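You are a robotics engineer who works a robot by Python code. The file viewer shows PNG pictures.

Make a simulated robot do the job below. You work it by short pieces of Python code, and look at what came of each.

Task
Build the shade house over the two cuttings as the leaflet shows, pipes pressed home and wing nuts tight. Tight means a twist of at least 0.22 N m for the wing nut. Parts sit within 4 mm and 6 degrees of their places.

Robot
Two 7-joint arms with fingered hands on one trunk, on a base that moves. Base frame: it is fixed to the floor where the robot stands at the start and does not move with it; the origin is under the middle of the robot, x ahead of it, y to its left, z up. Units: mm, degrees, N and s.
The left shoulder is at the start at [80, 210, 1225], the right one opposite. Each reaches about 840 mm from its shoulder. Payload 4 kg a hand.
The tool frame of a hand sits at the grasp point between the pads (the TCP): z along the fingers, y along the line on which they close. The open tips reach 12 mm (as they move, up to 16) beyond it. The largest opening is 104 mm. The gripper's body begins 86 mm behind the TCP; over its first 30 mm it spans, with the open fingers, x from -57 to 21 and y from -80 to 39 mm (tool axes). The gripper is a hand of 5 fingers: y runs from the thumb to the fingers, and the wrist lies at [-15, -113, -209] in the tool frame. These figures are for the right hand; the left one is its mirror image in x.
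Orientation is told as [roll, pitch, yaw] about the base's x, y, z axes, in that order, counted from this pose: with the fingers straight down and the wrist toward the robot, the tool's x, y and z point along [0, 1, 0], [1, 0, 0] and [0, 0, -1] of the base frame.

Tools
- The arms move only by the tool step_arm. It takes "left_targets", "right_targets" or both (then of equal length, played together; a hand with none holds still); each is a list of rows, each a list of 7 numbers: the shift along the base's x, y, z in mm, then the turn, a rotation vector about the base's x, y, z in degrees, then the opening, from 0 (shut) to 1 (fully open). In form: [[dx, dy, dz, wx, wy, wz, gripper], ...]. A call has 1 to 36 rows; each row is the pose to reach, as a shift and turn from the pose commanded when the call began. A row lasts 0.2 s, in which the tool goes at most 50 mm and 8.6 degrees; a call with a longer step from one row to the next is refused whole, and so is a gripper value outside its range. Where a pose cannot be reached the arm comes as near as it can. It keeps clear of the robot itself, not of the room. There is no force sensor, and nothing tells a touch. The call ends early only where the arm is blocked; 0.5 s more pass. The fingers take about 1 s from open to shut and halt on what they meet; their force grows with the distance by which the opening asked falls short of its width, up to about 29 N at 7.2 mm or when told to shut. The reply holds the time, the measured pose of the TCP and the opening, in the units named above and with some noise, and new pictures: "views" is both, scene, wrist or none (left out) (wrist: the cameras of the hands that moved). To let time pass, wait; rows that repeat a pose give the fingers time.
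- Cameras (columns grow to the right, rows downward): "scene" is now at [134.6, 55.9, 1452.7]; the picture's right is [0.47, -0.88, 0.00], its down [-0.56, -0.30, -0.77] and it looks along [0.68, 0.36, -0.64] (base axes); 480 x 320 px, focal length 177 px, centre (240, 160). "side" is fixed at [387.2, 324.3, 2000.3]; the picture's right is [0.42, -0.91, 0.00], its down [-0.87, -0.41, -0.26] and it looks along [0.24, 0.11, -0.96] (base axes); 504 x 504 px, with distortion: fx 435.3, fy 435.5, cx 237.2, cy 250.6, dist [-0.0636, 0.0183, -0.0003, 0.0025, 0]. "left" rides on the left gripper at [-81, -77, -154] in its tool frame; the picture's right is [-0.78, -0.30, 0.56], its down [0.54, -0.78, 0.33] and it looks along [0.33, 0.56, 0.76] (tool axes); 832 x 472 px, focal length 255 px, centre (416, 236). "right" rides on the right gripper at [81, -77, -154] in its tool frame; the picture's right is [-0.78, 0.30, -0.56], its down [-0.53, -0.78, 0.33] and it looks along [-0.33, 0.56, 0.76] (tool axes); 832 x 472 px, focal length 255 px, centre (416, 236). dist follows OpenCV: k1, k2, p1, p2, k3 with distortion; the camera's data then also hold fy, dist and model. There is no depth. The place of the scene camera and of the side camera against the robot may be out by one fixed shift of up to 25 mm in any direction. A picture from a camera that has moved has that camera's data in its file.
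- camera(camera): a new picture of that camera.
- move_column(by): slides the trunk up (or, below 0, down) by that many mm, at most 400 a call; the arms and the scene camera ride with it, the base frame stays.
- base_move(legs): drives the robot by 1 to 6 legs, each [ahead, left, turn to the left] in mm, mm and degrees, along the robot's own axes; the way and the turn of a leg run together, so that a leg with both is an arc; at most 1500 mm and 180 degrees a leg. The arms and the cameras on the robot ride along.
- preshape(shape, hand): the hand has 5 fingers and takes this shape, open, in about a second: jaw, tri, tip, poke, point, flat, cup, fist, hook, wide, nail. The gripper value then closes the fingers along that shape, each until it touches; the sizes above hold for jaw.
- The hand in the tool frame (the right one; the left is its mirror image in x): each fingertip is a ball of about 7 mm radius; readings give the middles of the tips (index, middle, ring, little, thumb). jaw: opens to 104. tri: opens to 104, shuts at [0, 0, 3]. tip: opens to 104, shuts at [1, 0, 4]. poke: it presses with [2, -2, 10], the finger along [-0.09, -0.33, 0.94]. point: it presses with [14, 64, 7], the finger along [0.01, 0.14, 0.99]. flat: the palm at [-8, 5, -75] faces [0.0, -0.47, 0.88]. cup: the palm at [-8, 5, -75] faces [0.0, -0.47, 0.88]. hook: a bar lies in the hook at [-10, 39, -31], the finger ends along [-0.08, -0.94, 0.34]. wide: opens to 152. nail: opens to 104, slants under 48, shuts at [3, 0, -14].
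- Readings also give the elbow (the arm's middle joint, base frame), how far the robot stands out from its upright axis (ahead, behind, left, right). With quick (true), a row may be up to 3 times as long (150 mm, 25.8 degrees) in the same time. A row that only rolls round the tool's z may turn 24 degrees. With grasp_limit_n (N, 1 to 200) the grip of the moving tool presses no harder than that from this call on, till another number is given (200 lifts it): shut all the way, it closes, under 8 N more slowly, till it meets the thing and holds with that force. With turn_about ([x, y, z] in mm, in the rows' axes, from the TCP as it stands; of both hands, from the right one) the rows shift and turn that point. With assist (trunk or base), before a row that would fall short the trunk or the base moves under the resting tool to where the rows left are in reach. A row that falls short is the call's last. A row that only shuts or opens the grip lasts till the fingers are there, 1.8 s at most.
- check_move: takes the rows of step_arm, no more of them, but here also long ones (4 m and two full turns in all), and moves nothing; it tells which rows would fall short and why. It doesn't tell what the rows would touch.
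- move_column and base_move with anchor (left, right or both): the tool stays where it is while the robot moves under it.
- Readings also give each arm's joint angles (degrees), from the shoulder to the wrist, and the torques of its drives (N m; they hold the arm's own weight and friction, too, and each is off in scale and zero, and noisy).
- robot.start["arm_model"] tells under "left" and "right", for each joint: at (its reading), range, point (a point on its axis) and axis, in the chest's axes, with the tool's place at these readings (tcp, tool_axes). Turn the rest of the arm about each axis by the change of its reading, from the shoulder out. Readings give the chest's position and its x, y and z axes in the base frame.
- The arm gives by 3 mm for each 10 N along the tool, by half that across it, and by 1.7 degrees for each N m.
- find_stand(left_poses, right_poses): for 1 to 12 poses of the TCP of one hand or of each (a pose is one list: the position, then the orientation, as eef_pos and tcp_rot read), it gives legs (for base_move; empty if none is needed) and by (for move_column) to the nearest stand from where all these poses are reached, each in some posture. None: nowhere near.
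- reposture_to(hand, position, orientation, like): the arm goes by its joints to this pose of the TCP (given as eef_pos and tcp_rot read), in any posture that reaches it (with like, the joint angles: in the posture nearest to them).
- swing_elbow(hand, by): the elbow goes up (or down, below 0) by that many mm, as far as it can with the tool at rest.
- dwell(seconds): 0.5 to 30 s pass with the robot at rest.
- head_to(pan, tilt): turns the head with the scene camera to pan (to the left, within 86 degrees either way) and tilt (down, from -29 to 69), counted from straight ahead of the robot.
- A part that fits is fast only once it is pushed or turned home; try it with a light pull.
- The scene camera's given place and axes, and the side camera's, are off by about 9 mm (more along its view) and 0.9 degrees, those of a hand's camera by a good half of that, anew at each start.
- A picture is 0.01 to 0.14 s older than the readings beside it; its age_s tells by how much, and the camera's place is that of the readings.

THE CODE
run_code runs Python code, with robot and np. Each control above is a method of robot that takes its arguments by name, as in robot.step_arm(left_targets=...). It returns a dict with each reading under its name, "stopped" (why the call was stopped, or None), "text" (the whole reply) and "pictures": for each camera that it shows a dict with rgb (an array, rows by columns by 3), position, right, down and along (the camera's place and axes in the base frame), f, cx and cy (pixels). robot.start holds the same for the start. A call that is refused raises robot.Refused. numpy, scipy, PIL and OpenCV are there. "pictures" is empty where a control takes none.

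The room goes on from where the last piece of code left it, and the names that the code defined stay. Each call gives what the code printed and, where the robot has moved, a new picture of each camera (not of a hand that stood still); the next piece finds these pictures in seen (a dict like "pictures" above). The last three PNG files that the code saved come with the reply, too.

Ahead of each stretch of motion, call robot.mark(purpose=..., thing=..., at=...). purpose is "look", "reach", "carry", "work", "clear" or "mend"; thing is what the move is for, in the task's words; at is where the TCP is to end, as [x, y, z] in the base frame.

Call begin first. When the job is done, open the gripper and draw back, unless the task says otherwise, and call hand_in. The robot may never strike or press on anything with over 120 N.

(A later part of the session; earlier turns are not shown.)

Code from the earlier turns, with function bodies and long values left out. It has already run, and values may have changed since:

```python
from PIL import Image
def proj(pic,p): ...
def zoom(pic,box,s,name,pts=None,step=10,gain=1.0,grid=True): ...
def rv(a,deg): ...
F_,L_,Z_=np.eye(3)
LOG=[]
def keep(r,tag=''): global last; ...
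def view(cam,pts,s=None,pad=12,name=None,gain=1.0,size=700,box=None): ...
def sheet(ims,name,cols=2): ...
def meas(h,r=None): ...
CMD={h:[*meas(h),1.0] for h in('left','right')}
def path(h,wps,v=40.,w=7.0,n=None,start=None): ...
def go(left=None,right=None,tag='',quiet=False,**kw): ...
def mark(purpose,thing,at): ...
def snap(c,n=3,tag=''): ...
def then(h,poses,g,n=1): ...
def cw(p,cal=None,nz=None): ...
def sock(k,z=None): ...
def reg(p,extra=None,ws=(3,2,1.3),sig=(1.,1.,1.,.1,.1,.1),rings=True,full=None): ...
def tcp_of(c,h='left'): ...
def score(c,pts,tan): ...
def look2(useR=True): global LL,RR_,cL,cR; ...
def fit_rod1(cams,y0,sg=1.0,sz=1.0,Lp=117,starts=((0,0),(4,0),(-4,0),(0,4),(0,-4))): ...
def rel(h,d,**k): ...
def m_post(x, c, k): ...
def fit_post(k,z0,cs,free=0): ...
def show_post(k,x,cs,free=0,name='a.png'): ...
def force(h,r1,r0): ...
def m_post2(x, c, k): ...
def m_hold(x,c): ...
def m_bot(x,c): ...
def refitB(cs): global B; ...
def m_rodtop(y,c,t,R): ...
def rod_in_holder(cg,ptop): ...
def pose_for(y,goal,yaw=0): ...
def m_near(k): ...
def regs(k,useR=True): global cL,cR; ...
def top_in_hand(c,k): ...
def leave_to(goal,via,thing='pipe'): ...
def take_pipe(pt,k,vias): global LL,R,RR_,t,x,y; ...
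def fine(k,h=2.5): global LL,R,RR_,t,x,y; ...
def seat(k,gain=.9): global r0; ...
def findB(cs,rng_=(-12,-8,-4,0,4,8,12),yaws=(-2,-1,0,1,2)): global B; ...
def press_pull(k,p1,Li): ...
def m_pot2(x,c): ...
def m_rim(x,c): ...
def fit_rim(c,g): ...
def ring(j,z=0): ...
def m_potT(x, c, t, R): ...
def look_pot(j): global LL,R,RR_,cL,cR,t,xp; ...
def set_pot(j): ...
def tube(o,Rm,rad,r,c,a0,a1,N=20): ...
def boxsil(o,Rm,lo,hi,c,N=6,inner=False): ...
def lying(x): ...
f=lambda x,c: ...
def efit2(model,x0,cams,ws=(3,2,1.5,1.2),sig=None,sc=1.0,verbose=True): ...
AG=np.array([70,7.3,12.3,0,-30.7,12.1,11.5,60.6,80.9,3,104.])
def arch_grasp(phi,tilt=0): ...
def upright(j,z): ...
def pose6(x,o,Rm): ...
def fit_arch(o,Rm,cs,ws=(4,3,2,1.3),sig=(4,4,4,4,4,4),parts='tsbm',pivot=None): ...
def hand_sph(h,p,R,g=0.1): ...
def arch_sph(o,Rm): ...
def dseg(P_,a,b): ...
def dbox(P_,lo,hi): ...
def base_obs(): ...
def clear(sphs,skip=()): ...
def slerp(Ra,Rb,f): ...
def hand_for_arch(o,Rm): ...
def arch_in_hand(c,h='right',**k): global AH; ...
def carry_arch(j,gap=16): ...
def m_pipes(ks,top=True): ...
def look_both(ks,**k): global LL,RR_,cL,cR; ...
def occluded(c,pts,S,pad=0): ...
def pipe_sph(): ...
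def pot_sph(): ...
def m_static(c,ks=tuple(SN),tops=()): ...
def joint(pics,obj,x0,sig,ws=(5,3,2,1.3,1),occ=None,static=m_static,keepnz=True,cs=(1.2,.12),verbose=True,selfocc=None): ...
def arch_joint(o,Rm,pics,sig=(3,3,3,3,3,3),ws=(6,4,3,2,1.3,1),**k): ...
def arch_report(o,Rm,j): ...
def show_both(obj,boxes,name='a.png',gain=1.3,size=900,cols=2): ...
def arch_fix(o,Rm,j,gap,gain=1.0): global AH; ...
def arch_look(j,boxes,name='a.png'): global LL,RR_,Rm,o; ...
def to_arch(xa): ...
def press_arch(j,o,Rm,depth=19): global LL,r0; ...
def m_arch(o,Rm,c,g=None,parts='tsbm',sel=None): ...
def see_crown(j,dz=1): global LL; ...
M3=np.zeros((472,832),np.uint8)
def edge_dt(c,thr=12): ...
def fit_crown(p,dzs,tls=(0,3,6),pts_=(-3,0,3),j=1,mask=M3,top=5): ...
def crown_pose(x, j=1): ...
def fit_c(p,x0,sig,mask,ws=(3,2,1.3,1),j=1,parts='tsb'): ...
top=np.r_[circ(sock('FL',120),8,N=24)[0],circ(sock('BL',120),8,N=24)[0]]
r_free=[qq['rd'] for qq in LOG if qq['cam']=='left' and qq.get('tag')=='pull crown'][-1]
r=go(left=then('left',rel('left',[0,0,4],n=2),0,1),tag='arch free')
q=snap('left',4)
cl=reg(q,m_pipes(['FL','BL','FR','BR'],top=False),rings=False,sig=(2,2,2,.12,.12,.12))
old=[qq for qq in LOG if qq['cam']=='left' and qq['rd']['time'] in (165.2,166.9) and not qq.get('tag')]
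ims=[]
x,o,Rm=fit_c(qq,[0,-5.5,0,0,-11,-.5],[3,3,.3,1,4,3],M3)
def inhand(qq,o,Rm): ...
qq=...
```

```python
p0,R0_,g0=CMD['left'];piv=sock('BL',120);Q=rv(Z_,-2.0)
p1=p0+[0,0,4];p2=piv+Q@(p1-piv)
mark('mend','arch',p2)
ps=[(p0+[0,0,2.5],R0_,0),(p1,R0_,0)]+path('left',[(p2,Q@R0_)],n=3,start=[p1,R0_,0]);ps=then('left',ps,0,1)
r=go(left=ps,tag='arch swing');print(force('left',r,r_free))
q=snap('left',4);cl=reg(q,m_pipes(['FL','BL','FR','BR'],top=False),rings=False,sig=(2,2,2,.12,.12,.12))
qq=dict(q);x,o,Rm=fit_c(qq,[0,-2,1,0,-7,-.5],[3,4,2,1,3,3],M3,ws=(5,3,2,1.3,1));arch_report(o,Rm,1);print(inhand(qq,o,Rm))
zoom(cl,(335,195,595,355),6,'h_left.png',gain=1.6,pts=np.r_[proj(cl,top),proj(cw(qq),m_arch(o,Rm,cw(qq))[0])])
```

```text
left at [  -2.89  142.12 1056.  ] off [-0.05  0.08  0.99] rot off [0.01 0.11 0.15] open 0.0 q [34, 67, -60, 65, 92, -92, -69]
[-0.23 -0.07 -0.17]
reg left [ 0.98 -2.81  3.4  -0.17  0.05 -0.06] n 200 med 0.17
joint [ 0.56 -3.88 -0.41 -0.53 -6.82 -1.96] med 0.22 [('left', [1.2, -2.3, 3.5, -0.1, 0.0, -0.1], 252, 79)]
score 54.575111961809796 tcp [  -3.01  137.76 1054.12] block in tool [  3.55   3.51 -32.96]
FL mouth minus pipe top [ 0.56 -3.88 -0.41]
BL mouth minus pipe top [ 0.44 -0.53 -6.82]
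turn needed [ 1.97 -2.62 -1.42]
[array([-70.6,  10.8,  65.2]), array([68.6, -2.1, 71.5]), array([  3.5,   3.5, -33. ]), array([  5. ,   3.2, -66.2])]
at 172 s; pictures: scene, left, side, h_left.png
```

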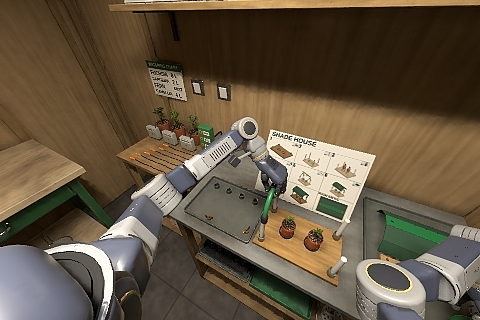

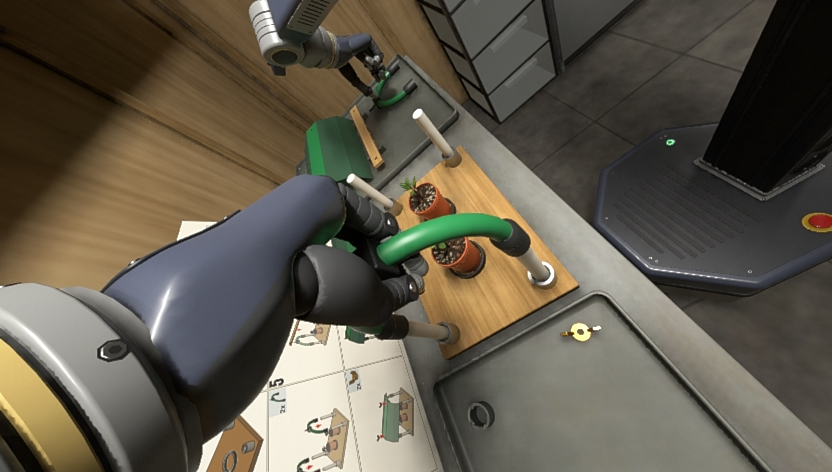

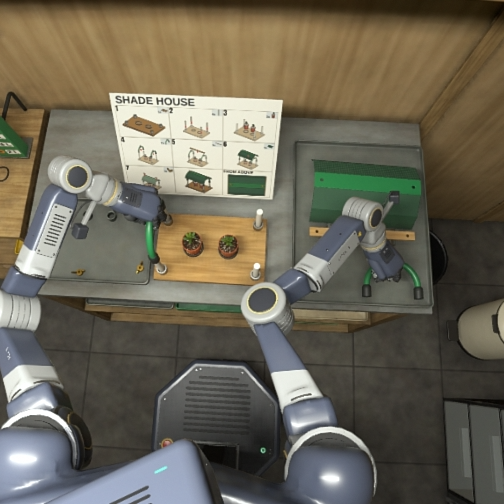

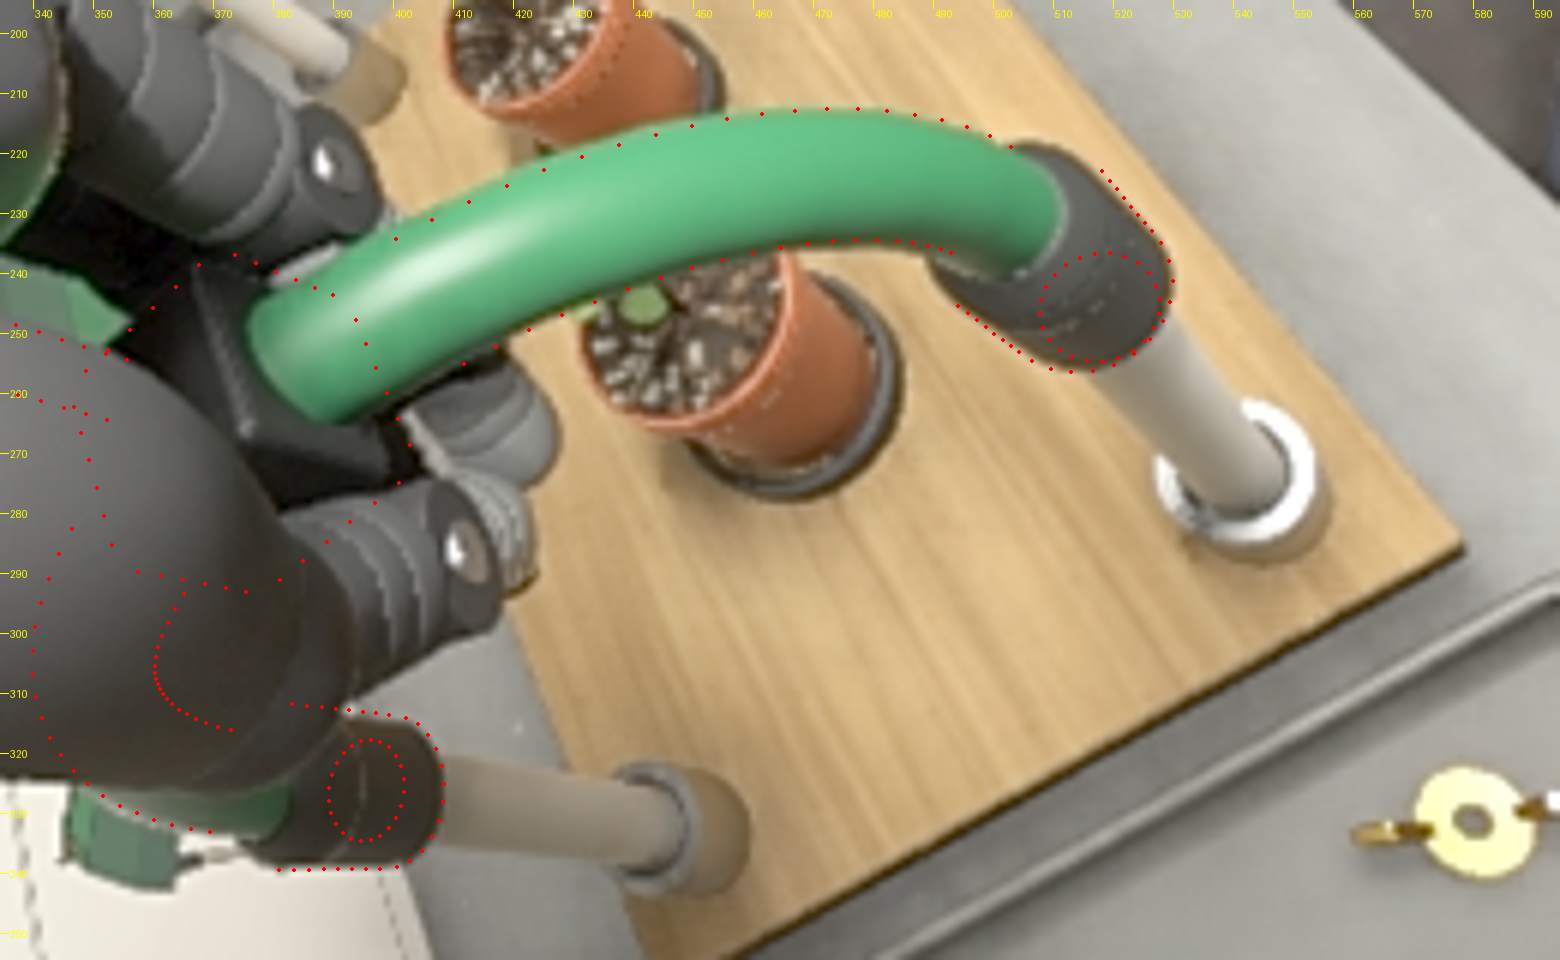

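```python
p0,R0_,g0=CMD['left'];piv=sock('BL',120);Q=rv(Z_,-1.2)
p1=piv+Q@(p0-piv)+[0,-.3,0];p2=p1+[0,0,-6.5]
mark('mend','arch',p2)
ps=path('left',[(p1,Q@R0_)],n=2);ps+=path('left',[(p2,Q@R0_)],n=3,start=list(ps[-1]));ps=then('left',ps,0,1)
r=go(left=ps,tag='arch lower');print(force('left',r,r_free),r['left_joint torques'])
q=snap('left',4);cl=reg(q,m_pipes(['FL','BL','FR','BR'],top=False),rings=False,sig=(2,2,2,.12,.12,.12))
qq=dict(q);x,o,Rm=fit_c(qq,[0,-1,-3,0,-13,-1.5],[3,4,1,1,2,3],M3,ws=(5,3,2,1.3,1));arch_report(o,Rm,1);print(inhand(qq,o,Rm))
zoom(cl,(335,195,595,355),6,'g_left.png',gain=1.6,pts=np.r_[proj(cl,top),proj(cw(qq),m_arch(o,Rm,cw(qq))[0])])
```

```text
left at [  -0.58  141.94 1049.2 ] off [ 2.05 -1.22  0.69] rot off [0.02 0.21 0.24] open 0.0 q [34, 67, -60, 64, 92, -92, -71]
[-0.45 -0.3  -0.56] [0.97, 13.71, 3.59, 3.6, 1.27, 0.14, 0.22]
reg left [ 0.62 -3.07  2.75 -0.16  0.03  0.02] n 187 med 0.18
joint [  0.56  -0.47  -3.72  -0.64 -13.46  -1.94] med 0.23 [('left', [0.6, -2.5, 2.7, -0.1, 0.0, -0.0], 243, 88)]
score 50.42943236838613 tcp [  -2.32  138.63 1047.14] block in tool [  5.19   2.7  -34.86]
FL mouth minus pipe top [ 0.56 -0.47 -3.72]
BL mouth minus pipe top [  0.25  -0.64 -13.46]
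turn needed [ 1.91 -4.01  0.  ]
[array([-71.2,   9.8,  61.5]), array([68. , -2.1, 71.1]), array([  5.2,   2.7, -34.9]), array([  7.4,   2.3, -68.1])]
at 173 s; pictures: scene, left, side, g_left.png
```

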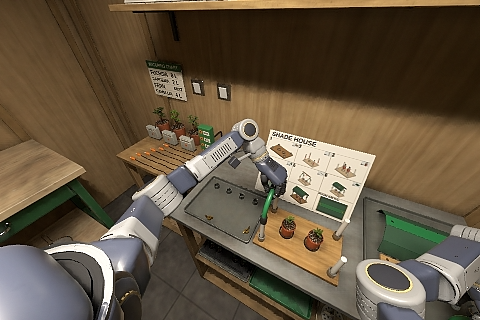

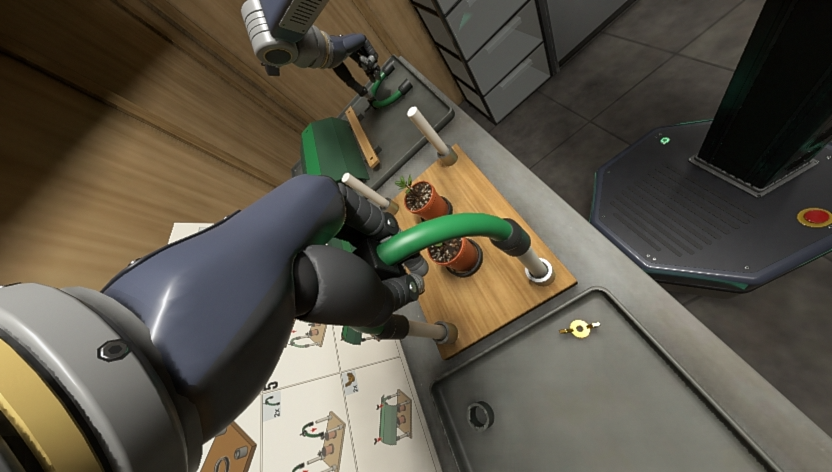

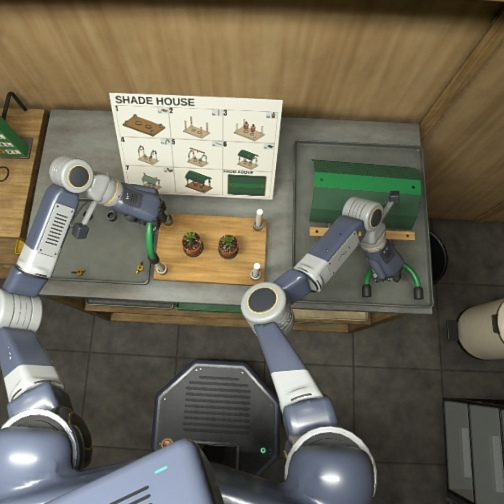

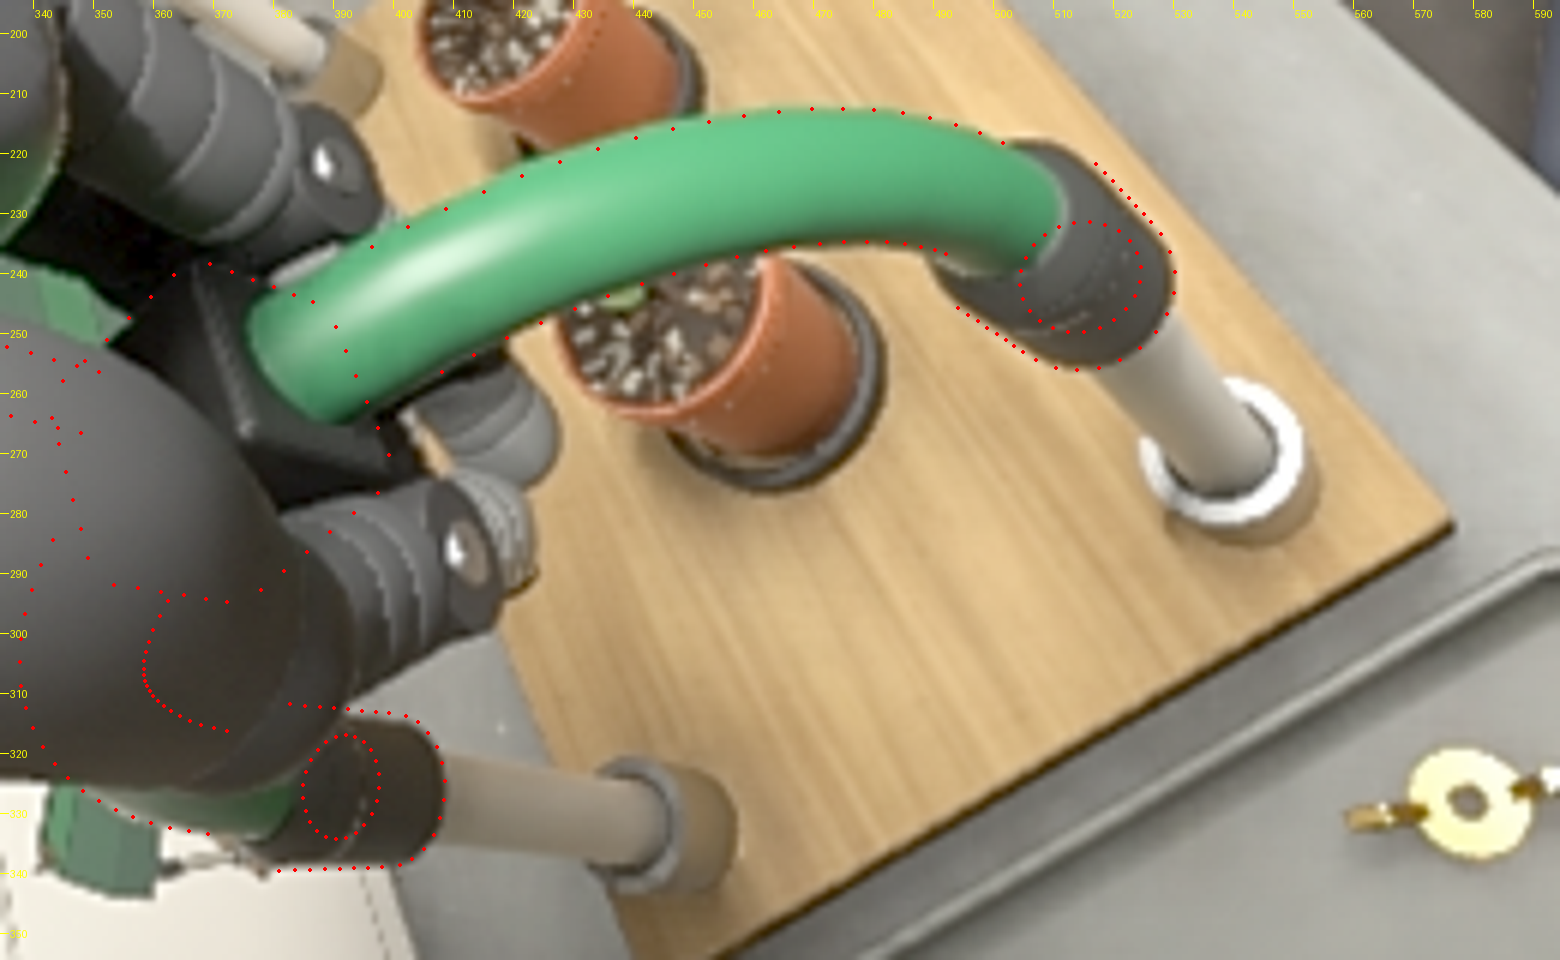

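```python
for qq in LOG:
    if qq.get('tag','').startswith('press') and qq['rd']['time']<150 and qq['cam'] in('left','right'): print(qq['rd']['time'],qq['cam'],qq['tag'],np.round(qq['rd'][qq['cam']+'_joint torques'],1))
p0,R0_,g0=CMD['left'];piv=o+Rm@[0,0,AG[4]+4];Q=rv(F_,1.7)@rv(L_,-3.5)
p1=piv+Q@(p0-piv)+[0,0,-6];p2=p1+[0,0,-12];print(p0,p1,p2)
mark('work','arch',p2)
ps=path('left',[(p1,Q@R0_),(p2,)],n=7);ps=then('left',ps,0,1)
r=go(left=ps,tag='arch seat');print(force('left',r,r_free),r['left_joint torques'])
def crown(x0,name,sig=(1,1,3,1,3,3)):
    global q,o,Rm
    q=snap('left',4);cl=reg(q,m_pipes(['FL','BL','FR','BR'],top=False),rings=False,sig=(2,2,2,.12,.12,.12))
    qq=dict(q);x,o,Rm=fit_c(qq,x0,sig,M3,ws=(5,3,2,1.3,1));arch_report(o,Rm,1);print(inhand(qq,o,Rm))
    zoom(cl,(335,195,595,355),6,name,gain=1.6,pts=np.r_[proj(cl,top),proj(cw(qq),m_arch(o,Rm,cw(qq))[0])])
crown([0,0,-21,0,-21,0],'h_left.png')
```

```text
24.4 left press BR [1.  8.6 1.  0.8 0.3 0.1 0.2]
25.2 left press BR2 [ 0.6  5.8  0.4 -1.6  1.1  0.   0.2]
43.9 left press FR [ 0.5  4.5  0.2 -1.4  1.7  0.   0.1]
61.8 left press FL [ 2.9  7.4  1.6  1.9 -0.3 -1.6  0. ]
69.0 left press FL [ 1.4  2.3 -2.3 -2.5  2.3 -1.3  0.1]
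87.1 left press BL [ 0.8  4.4 -0.7 -0.6  1.  -0.4  0.1]
[  -2.64  143.16 1048.51] [  -6.52  141.27 1042.75] [  -6.52  141.27 1030.75]
left at [  -5.24  140.07 1037.  ] off [ 1.28 -1.21  6.25] rot off [ 0.03 -0.28 -0.07] open 0.0 q [36, 65, -63, 69, 90, -89, -71]
[ 1.53  0.08 -9.57] [1.11, 10.42, 2.02, 2.23, -0.12, 0.14, 0.23]
reg left [ 0.2  -4.41  2.6  -0.09  0.03 -0.05] n 194 med 0.17
joint [  1.4   -1.01 -20.84  -0.75 -20.67   0.53] med 0.23 [('left', [0.6, -4.1, 2.6, -0.1, -0.0, -0.1], 245, 89)]
score 53.36414199762295 tcp [  -6.55  136.27 1034.64] block in tool [  5.87   3.87 -35.27]
FL mouth minus pipe top [  1.4   -1.01 -20.84]
BL mouth minus pipe top [  1.44  -0.75 -20.67]
turn needed [-0.53  0.07 -0.1 ]
[array([-70.6,  10.1,  61.2]), array([68.5, -2.8, 70.6]), array([  5.9,   3.9, -35.3]), array([  8.1,   3.9, -68.5])]
at 175 s; pictures: scene, left, side, h_left.png
```

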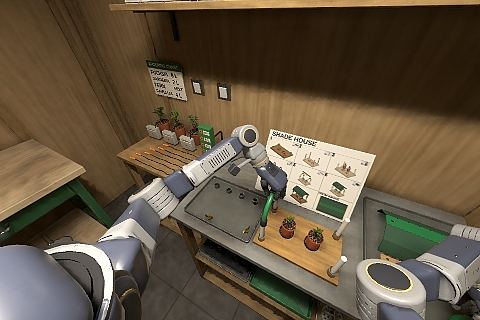

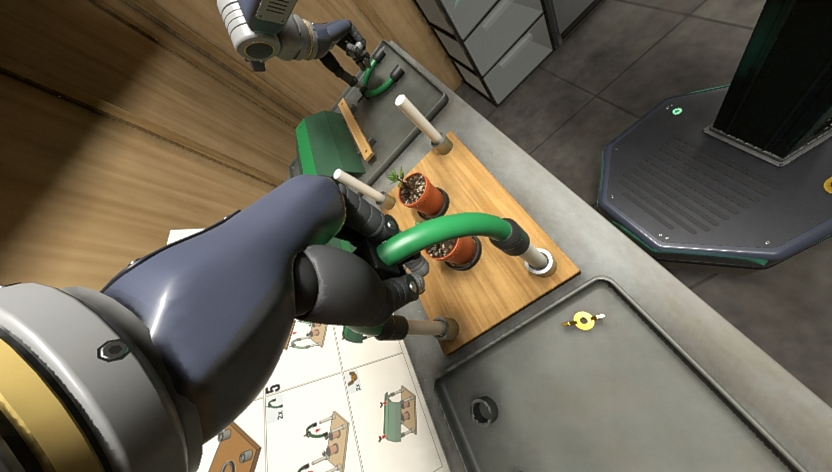

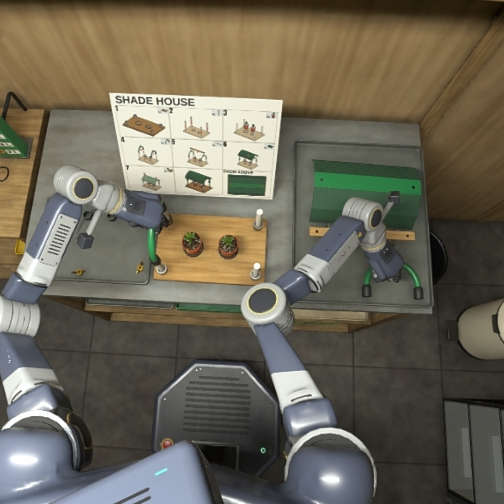

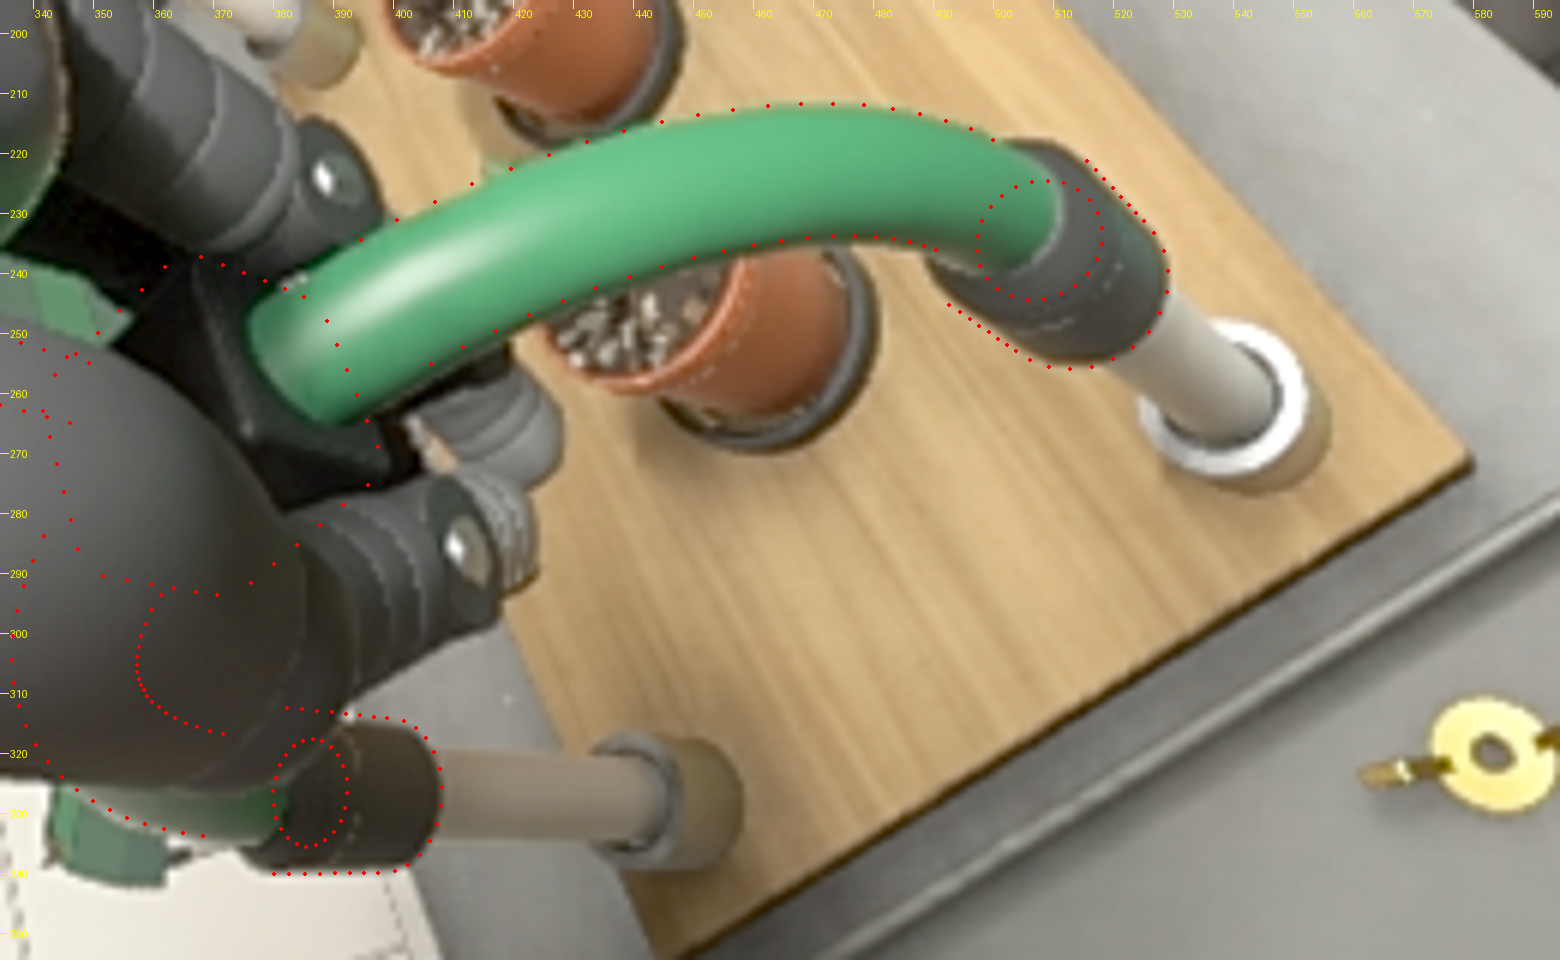

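```python
mark('work','arch',CMD['left'][0]+[0,0,-20])
for d in (10,10):
    r=go(left=then('left',rel('left',[0,0,-d],n=3),0,1),tag='palm press');f=force('left',r,r_free);print(f,r['left_joint torques'])
    if np.hypot(f[0],f[1])>12: break
crown([0,0,-22,0,-22,0],'g_left.png')
```

```text
left at [  -5.41  139.92 1035.3 ] off [ 1.11 -1.35 14.55] rot off [-0.56 -1.12 -0.18] open 0.0 q [36, 65, -63, 70, 90, -88, -72]
[  0.74   1.82 -26.15] [0.89, 4.78, -2.12, -1.0, -2.2, -1.02, 0.32]
left at [  -4.09  136.56 1033.2 ] off [ 2.44 -4.71 22.45] rot off [-0.88 -2.3  -0.28] open 0.0 q [36, 64, -62, 69, 89, -87, -73]
[  3.08   3.1  -46.24] [0.55, -1.52, -6.46, -6.03, -4.73, -1.68, 0.44]
reg left [-0.03 -2.98  1.89 -0.2   0.03 -0.1 ] n 203 med 0.18
joint [  1.41  -1.69 -21.44  -0.8  -20.79   0.32] med 0.22 [('left', [0.4, -2.5, 2.1, -0.1, -0.0, -0.1], 249, 93)]
score 56.63446055624203 tcp [  -4.73  132.7  1031.67] block in tool [  4.91   0.87 -37.87]
FL mouth minus pipe top [  1.41  -1.69 -21.44]
BL mouth minus pipe top [  1.45  -0.8  -20.79]
turn needed [-0.32  0.27 -0.37]
[array([-74.5,   7.1,  56.1]), array([64.1, -7.1, 69.9]), array([  4.9,   0.9, -37.9]), array([  8.2,   1.2, -71. ])]
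at 177 s; pictures: scene, left, side, g_left.png
```

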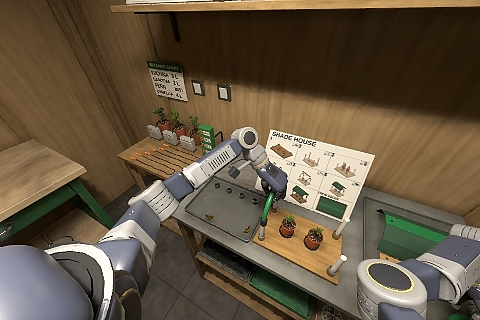

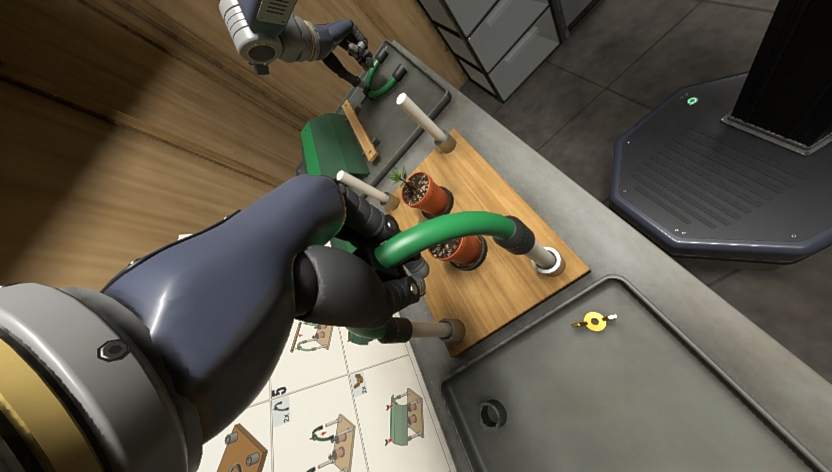

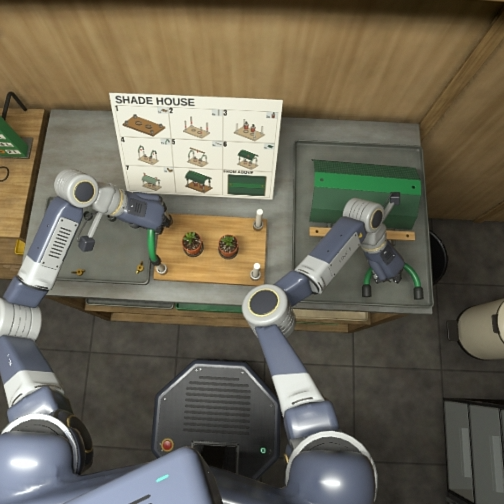

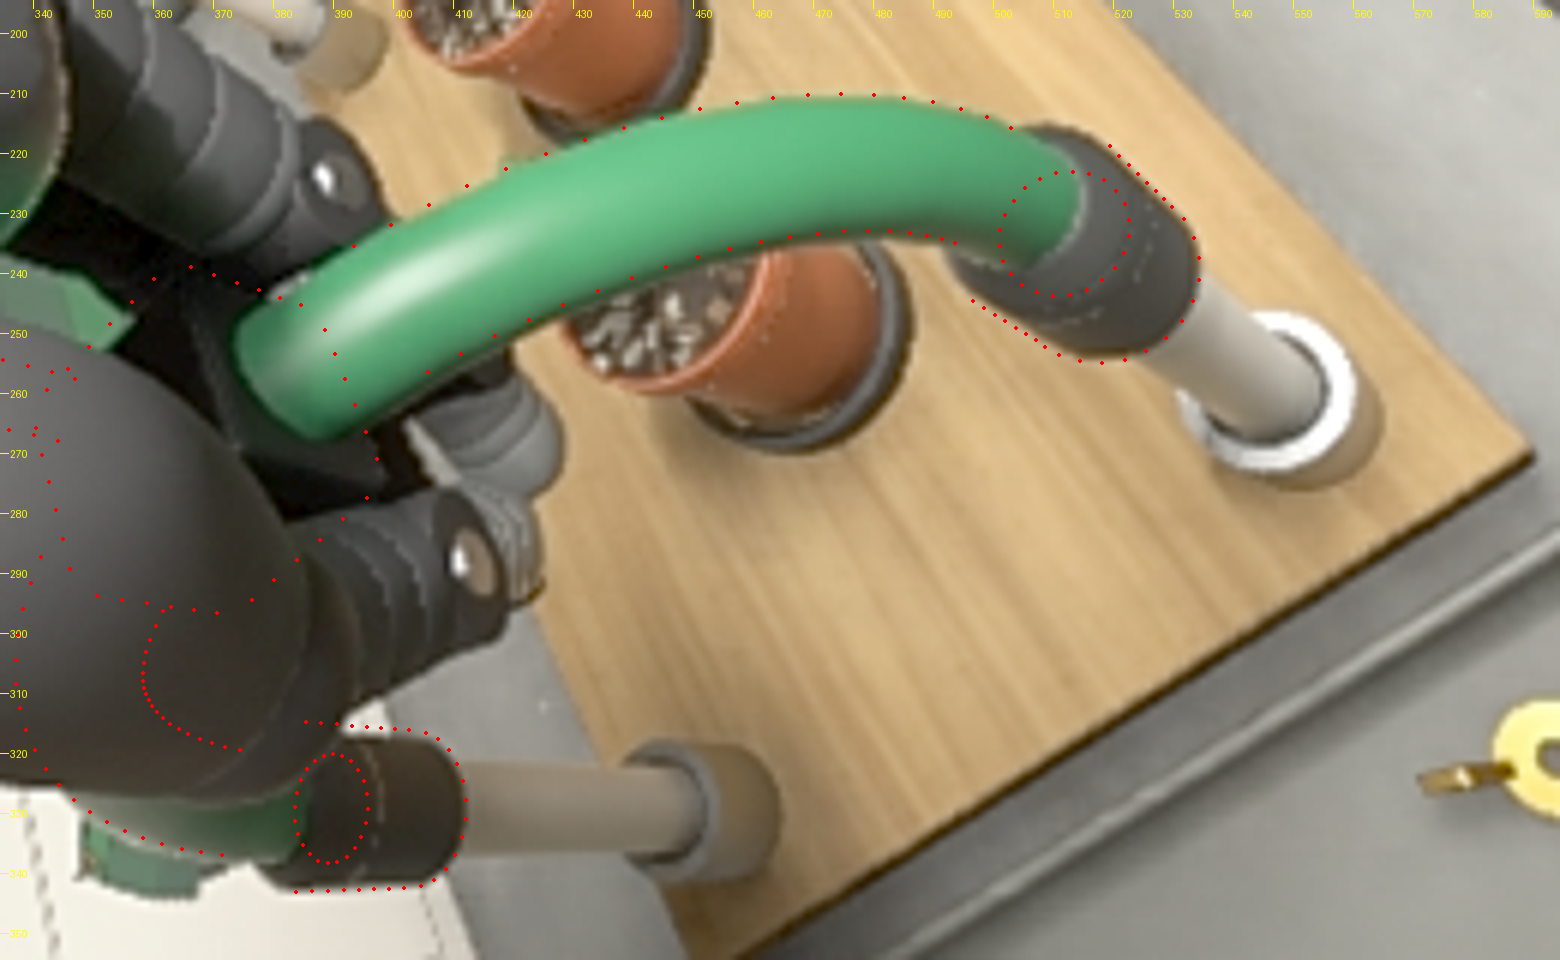

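```python
mark('work','arch',CMD['left'][0]+[0,0,-5])
r=go(left=then('left',rel('left',[0,0,-5],n=2),0,2),tag='palm press');print(force('left',r,r_free))
p=CMD['left'][0].copy();p[2]=1043.5
mark('work','arch',p)
ps=path('left',[(p-[0,0,7.5],)],n=4);ps+=path('left',[(p,)],n=3,start=list(ps[-1]));ps=then('left',ps,0,1)
r=go(left=ps,tag='pull crown');print(force('left',r,r_free),r['left_joint torques'])
crown([0,0,-18,0,-18,0],'h_left.png')
```

```text
left at [  -3.03  135.7  1032.8 ] off [ 3.49 -5.57 27.05] rot off [-0.72 -2.71 -0.39] open 0.0 q [36, 64, -62, 70, 89, -87, -73]
[  2.62   4.83 -52.37]
left at [  -5.85  138.58 1042.  ] off [ 0.67 -2.69 -1.5 ] rot off [ 0.27  0.1  -0.07] open 0.0 q [36, 66, -62, 70, 90, -89, -70]
[-1.38 -0.68 -1.07] [0.79, 12.93, 3.7, 3.2, 1.52, -0.04, 0.33]
reg left [-0.5  -3.95  2.56 -0.11 -0.01 -0.06] n 194 med 0.17
joint [  0.35  -3.1  -15.78  -0.79 -13.1   -2.98] med 0.23 [('left', [0.1, -3.6, 2.8, -0.1, -0.1, -0.1], 249, 79)]
score 51.1863869824429 tcp [  -6.34  136.05 1041.86] block in tool [  1.89  -1.26 -34.45]
FL mouth minus pipe top [  0.35  -3.1  -15.78]
BL mouth minus pipe top [  0.36  -0.79 -13.1 ]
turn needed [ 2.98  1.1  -0.92]
[array([-71.3,  12.4,  63.7]), array([67.8, -2.7, 69.7]), array([  1.9,  -1.3, -34.4]), array([  3.1,  -3.3, -67.7])]
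at 180 s; pictures: scene, left, side, h_left.png
```

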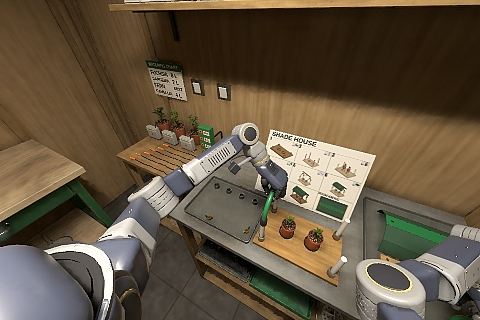

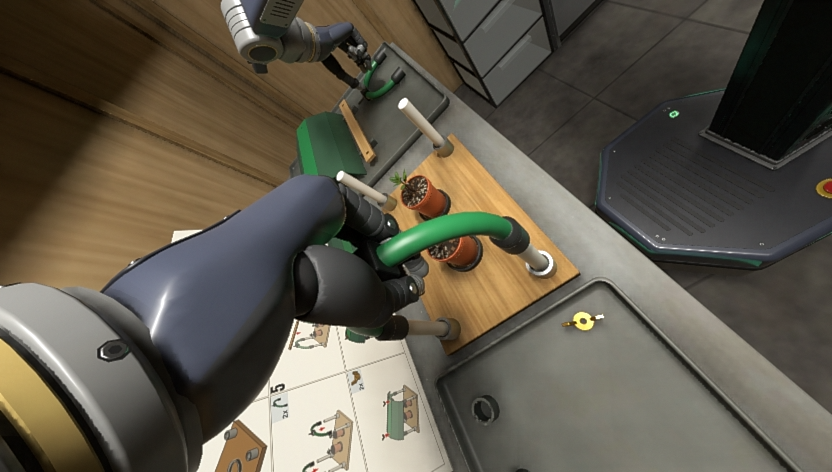

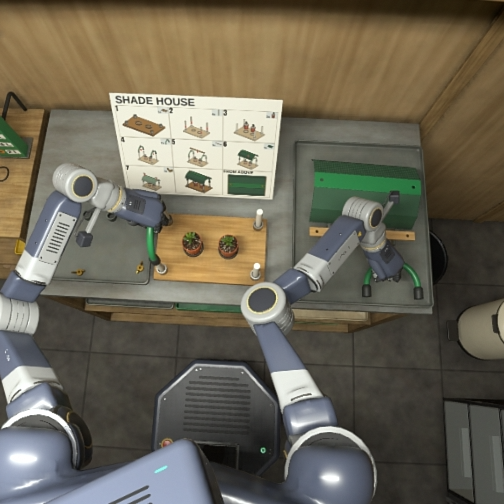

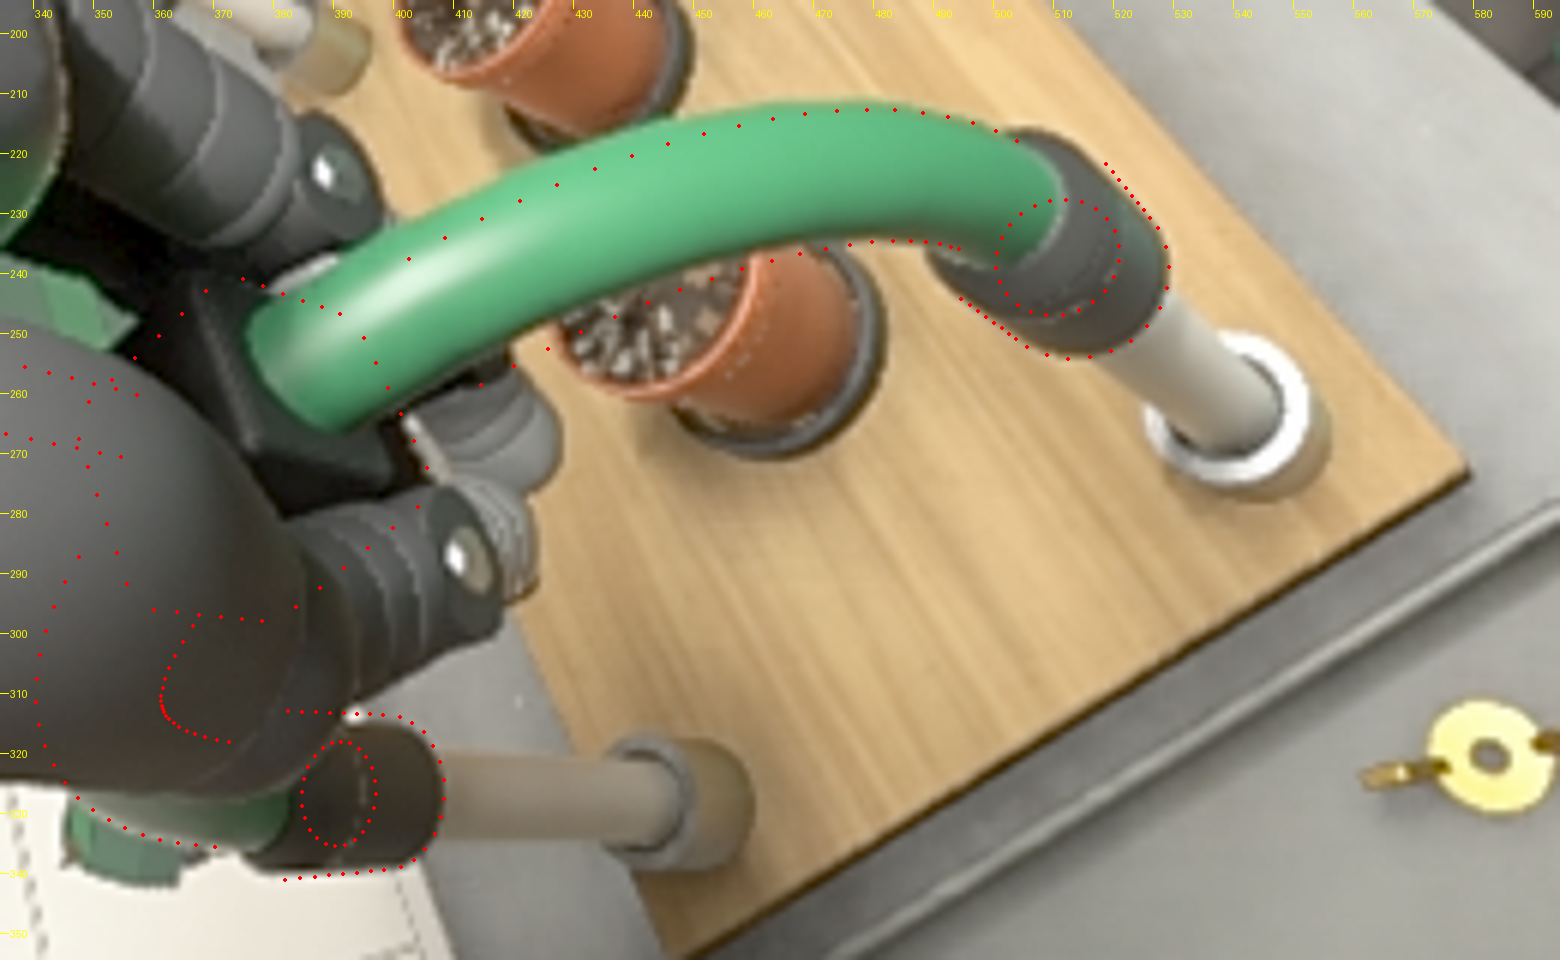

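```python
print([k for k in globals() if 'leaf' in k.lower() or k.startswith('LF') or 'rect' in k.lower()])
import glob,os
print(sorted(glob.glob('*.png'),key=os.path.getmtime))
print(len(LOG))
for i,qq in enumerate(LOG):
    if qq['cam'] in('left','right'):
        c=cw(qq);u=proj(c,np.array([[200,50,1000.]]))[0];d=(np.array([200,50,1000.])-c['position'])
        if 0<u[0]<832 and 0<u[1]<472 and d@c['along']>0: print(i,qq['cam'],qq['rd']['time'],u.round(),c['position'].round(),end=' | ')
```

```text
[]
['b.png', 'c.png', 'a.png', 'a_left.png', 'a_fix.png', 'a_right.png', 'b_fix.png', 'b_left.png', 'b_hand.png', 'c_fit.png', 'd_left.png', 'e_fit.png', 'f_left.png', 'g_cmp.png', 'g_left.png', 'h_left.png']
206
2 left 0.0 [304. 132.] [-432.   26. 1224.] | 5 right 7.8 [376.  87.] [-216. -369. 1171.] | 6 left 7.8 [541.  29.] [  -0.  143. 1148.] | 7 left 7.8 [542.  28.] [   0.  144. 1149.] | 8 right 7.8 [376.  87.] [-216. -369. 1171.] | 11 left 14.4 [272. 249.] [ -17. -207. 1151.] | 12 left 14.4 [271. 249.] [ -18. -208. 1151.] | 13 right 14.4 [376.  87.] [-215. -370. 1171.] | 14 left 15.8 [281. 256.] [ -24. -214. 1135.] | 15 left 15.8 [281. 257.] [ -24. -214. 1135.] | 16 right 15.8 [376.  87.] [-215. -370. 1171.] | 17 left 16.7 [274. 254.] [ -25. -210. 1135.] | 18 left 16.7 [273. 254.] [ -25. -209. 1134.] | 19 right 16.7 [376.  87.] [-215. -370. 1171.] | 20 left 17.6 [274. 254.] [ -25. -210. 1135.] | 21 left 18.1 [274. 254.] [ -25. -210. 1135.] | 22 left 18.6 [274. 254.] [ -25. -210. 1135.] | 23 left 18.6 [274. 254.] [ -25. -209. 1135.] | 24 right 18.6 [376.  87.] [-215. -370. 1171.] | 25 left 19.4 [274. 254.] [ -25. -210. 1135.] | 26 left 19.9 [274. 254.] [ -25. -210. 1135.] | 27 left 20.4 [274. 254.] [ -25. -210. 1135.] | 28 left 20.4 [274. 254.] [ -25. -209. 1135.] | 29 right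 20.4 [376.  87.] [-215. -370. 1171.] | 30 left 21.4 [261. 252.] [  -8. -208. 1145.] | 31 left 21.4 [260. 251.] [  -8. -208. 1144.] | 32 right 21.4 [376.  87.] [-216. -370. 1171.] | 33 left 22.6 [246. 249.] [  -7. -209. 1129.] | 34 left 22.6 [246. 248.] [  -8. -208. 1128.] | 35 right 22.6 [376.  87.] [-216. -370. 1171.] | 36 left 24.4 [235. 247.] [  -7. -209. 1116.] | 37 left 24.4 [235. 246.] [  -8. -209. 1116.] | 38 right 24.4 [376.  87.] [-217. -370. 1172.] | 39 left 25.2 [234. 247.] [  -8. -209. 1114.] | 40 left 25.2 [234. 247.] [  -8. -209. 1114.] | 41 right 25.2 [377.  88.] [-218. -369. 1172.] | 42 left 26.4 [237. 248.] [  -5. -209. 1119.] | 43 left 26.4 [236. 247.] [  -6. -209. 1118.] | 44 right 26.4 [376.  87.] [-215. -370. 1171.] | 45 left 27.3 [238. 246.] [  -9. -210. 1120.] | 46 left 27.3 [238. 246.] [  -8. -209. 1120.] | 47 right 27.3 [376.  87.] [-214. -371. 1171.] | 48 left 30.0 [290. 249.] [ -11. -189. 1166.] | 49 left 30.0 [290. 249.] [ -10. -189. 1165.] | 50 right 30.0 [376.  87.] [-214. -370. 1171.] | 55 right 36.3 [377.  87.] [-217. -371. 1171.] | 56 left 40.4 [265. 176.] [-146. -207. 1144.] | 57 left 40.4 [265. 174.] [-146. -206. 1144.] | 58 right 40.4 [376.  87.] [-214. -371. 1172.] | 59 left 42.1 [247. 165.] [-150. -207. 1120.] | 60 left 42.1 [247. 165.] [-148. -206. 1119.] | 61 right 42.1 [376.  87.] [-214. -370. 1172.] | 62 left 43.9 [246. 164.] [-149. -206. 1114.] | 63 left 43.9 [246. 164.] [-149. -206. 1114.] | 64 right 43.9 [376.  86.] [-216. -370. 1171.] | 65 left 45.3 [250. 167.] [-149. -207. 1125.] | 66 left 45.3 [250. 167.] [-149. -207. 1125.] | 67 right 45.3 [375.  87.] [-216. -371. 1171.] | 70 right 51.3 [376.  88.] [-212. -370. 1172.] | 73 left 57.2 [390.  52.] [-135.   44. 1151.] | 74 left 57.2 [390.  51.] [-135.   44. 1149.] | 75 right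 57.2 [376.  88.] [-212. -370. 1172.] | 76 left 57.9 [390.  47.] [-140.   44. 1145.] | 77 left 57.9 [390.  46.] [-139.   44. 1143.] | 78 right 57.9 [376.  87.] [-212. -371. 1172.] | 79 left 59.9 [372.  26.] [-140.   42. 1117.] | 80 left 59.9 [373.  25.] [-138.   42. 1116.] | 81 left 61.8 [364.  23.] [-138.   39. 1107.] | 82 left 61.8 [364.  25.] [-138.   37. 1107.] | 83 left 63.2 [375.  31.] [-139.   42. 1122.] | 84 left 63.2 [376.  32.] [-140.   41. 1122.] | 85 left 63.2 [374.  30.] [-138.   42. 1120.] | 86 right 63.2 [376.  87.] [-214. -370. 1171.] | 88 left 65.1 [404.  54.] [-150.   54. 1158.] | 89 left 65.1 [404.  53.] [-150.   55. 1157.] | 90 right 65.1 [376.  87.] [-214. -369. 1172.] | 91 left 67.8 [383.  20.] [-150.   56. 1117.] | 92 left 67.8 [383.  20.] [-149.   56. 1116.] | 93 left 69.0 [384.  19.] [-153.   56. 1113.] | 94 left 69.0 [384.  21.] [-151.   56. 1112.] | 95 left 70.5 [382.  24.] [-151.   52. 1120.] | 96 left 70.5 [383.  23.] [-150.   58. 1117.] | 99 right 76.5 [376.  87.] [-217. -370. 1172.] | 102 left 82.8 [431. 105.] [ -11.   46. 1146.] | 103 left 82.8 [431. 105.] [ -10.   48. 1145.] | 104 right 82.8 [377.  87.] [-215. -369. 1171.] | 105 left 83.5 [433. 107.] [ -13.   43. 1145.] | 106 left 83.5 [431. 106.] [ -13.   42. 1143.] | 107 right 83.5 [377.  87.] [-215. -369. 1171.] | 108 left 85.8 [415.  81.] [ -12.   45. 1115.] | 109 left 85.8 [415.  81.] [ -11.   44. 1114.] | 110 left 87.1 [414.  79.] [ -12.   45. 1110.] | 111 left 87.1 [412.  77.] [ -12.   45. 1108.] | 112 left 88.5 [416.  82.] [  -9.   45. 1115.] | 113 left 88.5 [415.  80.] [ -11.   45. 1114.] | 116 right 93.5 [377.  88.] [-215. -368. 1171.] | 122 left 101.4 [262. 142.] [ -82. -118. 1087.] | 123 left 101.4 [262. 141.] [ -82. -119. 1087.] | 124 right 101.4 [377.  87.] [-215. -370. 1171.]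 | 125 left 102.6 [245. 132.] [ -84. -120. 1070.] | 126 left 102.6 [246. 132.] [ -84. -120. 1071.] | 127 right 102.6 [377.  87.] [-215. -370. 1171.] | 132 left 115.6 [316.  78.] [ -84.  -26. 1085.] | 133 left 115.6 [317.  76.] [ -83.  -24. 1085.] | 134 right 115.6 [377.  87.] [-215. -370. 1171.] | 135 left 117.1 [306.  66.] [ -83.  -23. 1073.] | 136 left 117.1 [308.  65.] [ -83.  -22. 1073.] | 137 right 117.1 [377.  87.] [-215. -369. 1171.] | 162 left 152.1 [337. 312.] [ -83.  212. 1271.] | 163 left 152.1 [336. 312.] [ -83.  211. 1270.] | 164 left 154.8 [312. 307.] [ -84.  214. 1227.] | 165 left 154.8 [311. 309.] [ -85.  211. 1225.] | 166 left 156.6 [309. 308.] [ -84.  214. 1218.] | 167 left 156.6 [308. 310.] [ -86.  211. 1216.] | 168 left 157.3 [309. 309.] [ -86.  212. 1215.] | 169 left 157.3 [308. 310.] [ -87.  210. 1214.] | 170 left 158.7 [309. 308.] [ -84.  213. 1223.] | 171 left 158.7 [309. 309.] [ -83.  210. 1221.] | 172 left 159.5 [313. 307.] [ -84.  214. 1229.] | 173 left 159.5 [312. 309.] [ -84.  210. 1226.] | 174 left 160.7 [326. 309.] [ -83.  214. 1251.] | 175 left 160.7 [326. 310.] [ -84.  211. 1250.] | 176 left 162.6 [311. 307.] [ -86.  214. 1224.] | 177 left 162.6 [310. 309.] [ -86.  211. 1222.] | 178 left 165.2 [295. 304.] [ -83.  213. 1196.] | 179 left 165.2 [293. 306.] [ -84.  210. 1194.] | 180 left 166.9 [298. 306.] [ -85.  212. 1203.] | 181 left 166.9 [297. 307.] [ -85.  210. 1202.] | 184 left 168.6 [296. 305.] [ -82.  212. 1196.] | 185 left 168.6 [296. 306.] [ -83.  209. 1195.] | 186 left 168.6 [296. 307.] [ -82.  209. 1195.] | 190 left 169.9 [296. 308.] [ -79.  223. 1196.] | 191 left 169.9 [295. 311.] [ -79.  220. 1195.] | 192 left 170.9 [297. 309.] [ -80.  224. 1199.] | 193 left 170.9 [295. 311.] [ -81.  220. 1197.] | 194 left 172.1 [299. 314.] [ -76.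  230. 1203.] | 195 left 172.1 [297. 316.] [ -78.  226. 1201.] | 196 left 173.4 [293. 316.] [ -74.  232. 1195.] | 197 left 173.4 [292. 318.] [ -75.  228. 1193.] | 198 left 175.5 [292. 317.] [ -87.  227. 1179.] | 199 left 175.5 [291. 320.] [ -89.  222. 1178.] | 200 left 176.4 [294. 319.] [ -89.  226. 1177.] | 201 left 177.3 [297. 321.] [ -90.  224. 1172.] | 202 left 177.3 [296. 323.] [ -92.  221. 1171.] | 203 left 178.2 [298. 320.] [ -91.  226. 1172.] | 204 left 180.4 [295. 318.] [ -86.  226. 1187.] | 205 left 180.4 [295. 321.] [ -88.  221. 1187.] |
at 180 s; pictures: none, as the robot has not moved
```

```python
import cv2
from scipy.ndimage import map_coordinates
def leaf(qq,lean=20,s=3.2,F0=153):
    c=cw(qq);Ls=np.arange(275,-170,-1/s);Hs=np.arange(310,-5,-1/s);LL_,HH=np.meshgrid(Ls,Hs)
    Pp=np.c_[F0+HH.ravel()*np.sin(np.radians(lean)),LL_.ravel(),856+HH.ravel()*np.cos(np.radians(lean))]
    u=proj(c,Pp).astype(np.float32).reshape(LL_.shape+(2,))
    return Image.fromarray(cv2.remap(qq['rgb'],u[...,0],u[...,1],cv2.INTER_CUBIC))
leaf(LOG[103]).save('l1.png');leaf(LOG[49]).save('l2.png');leaf(LOG[205]).save('l3.png')
```

```text
at 180 s; pictures: l1.png, l2.png, l3.png
```

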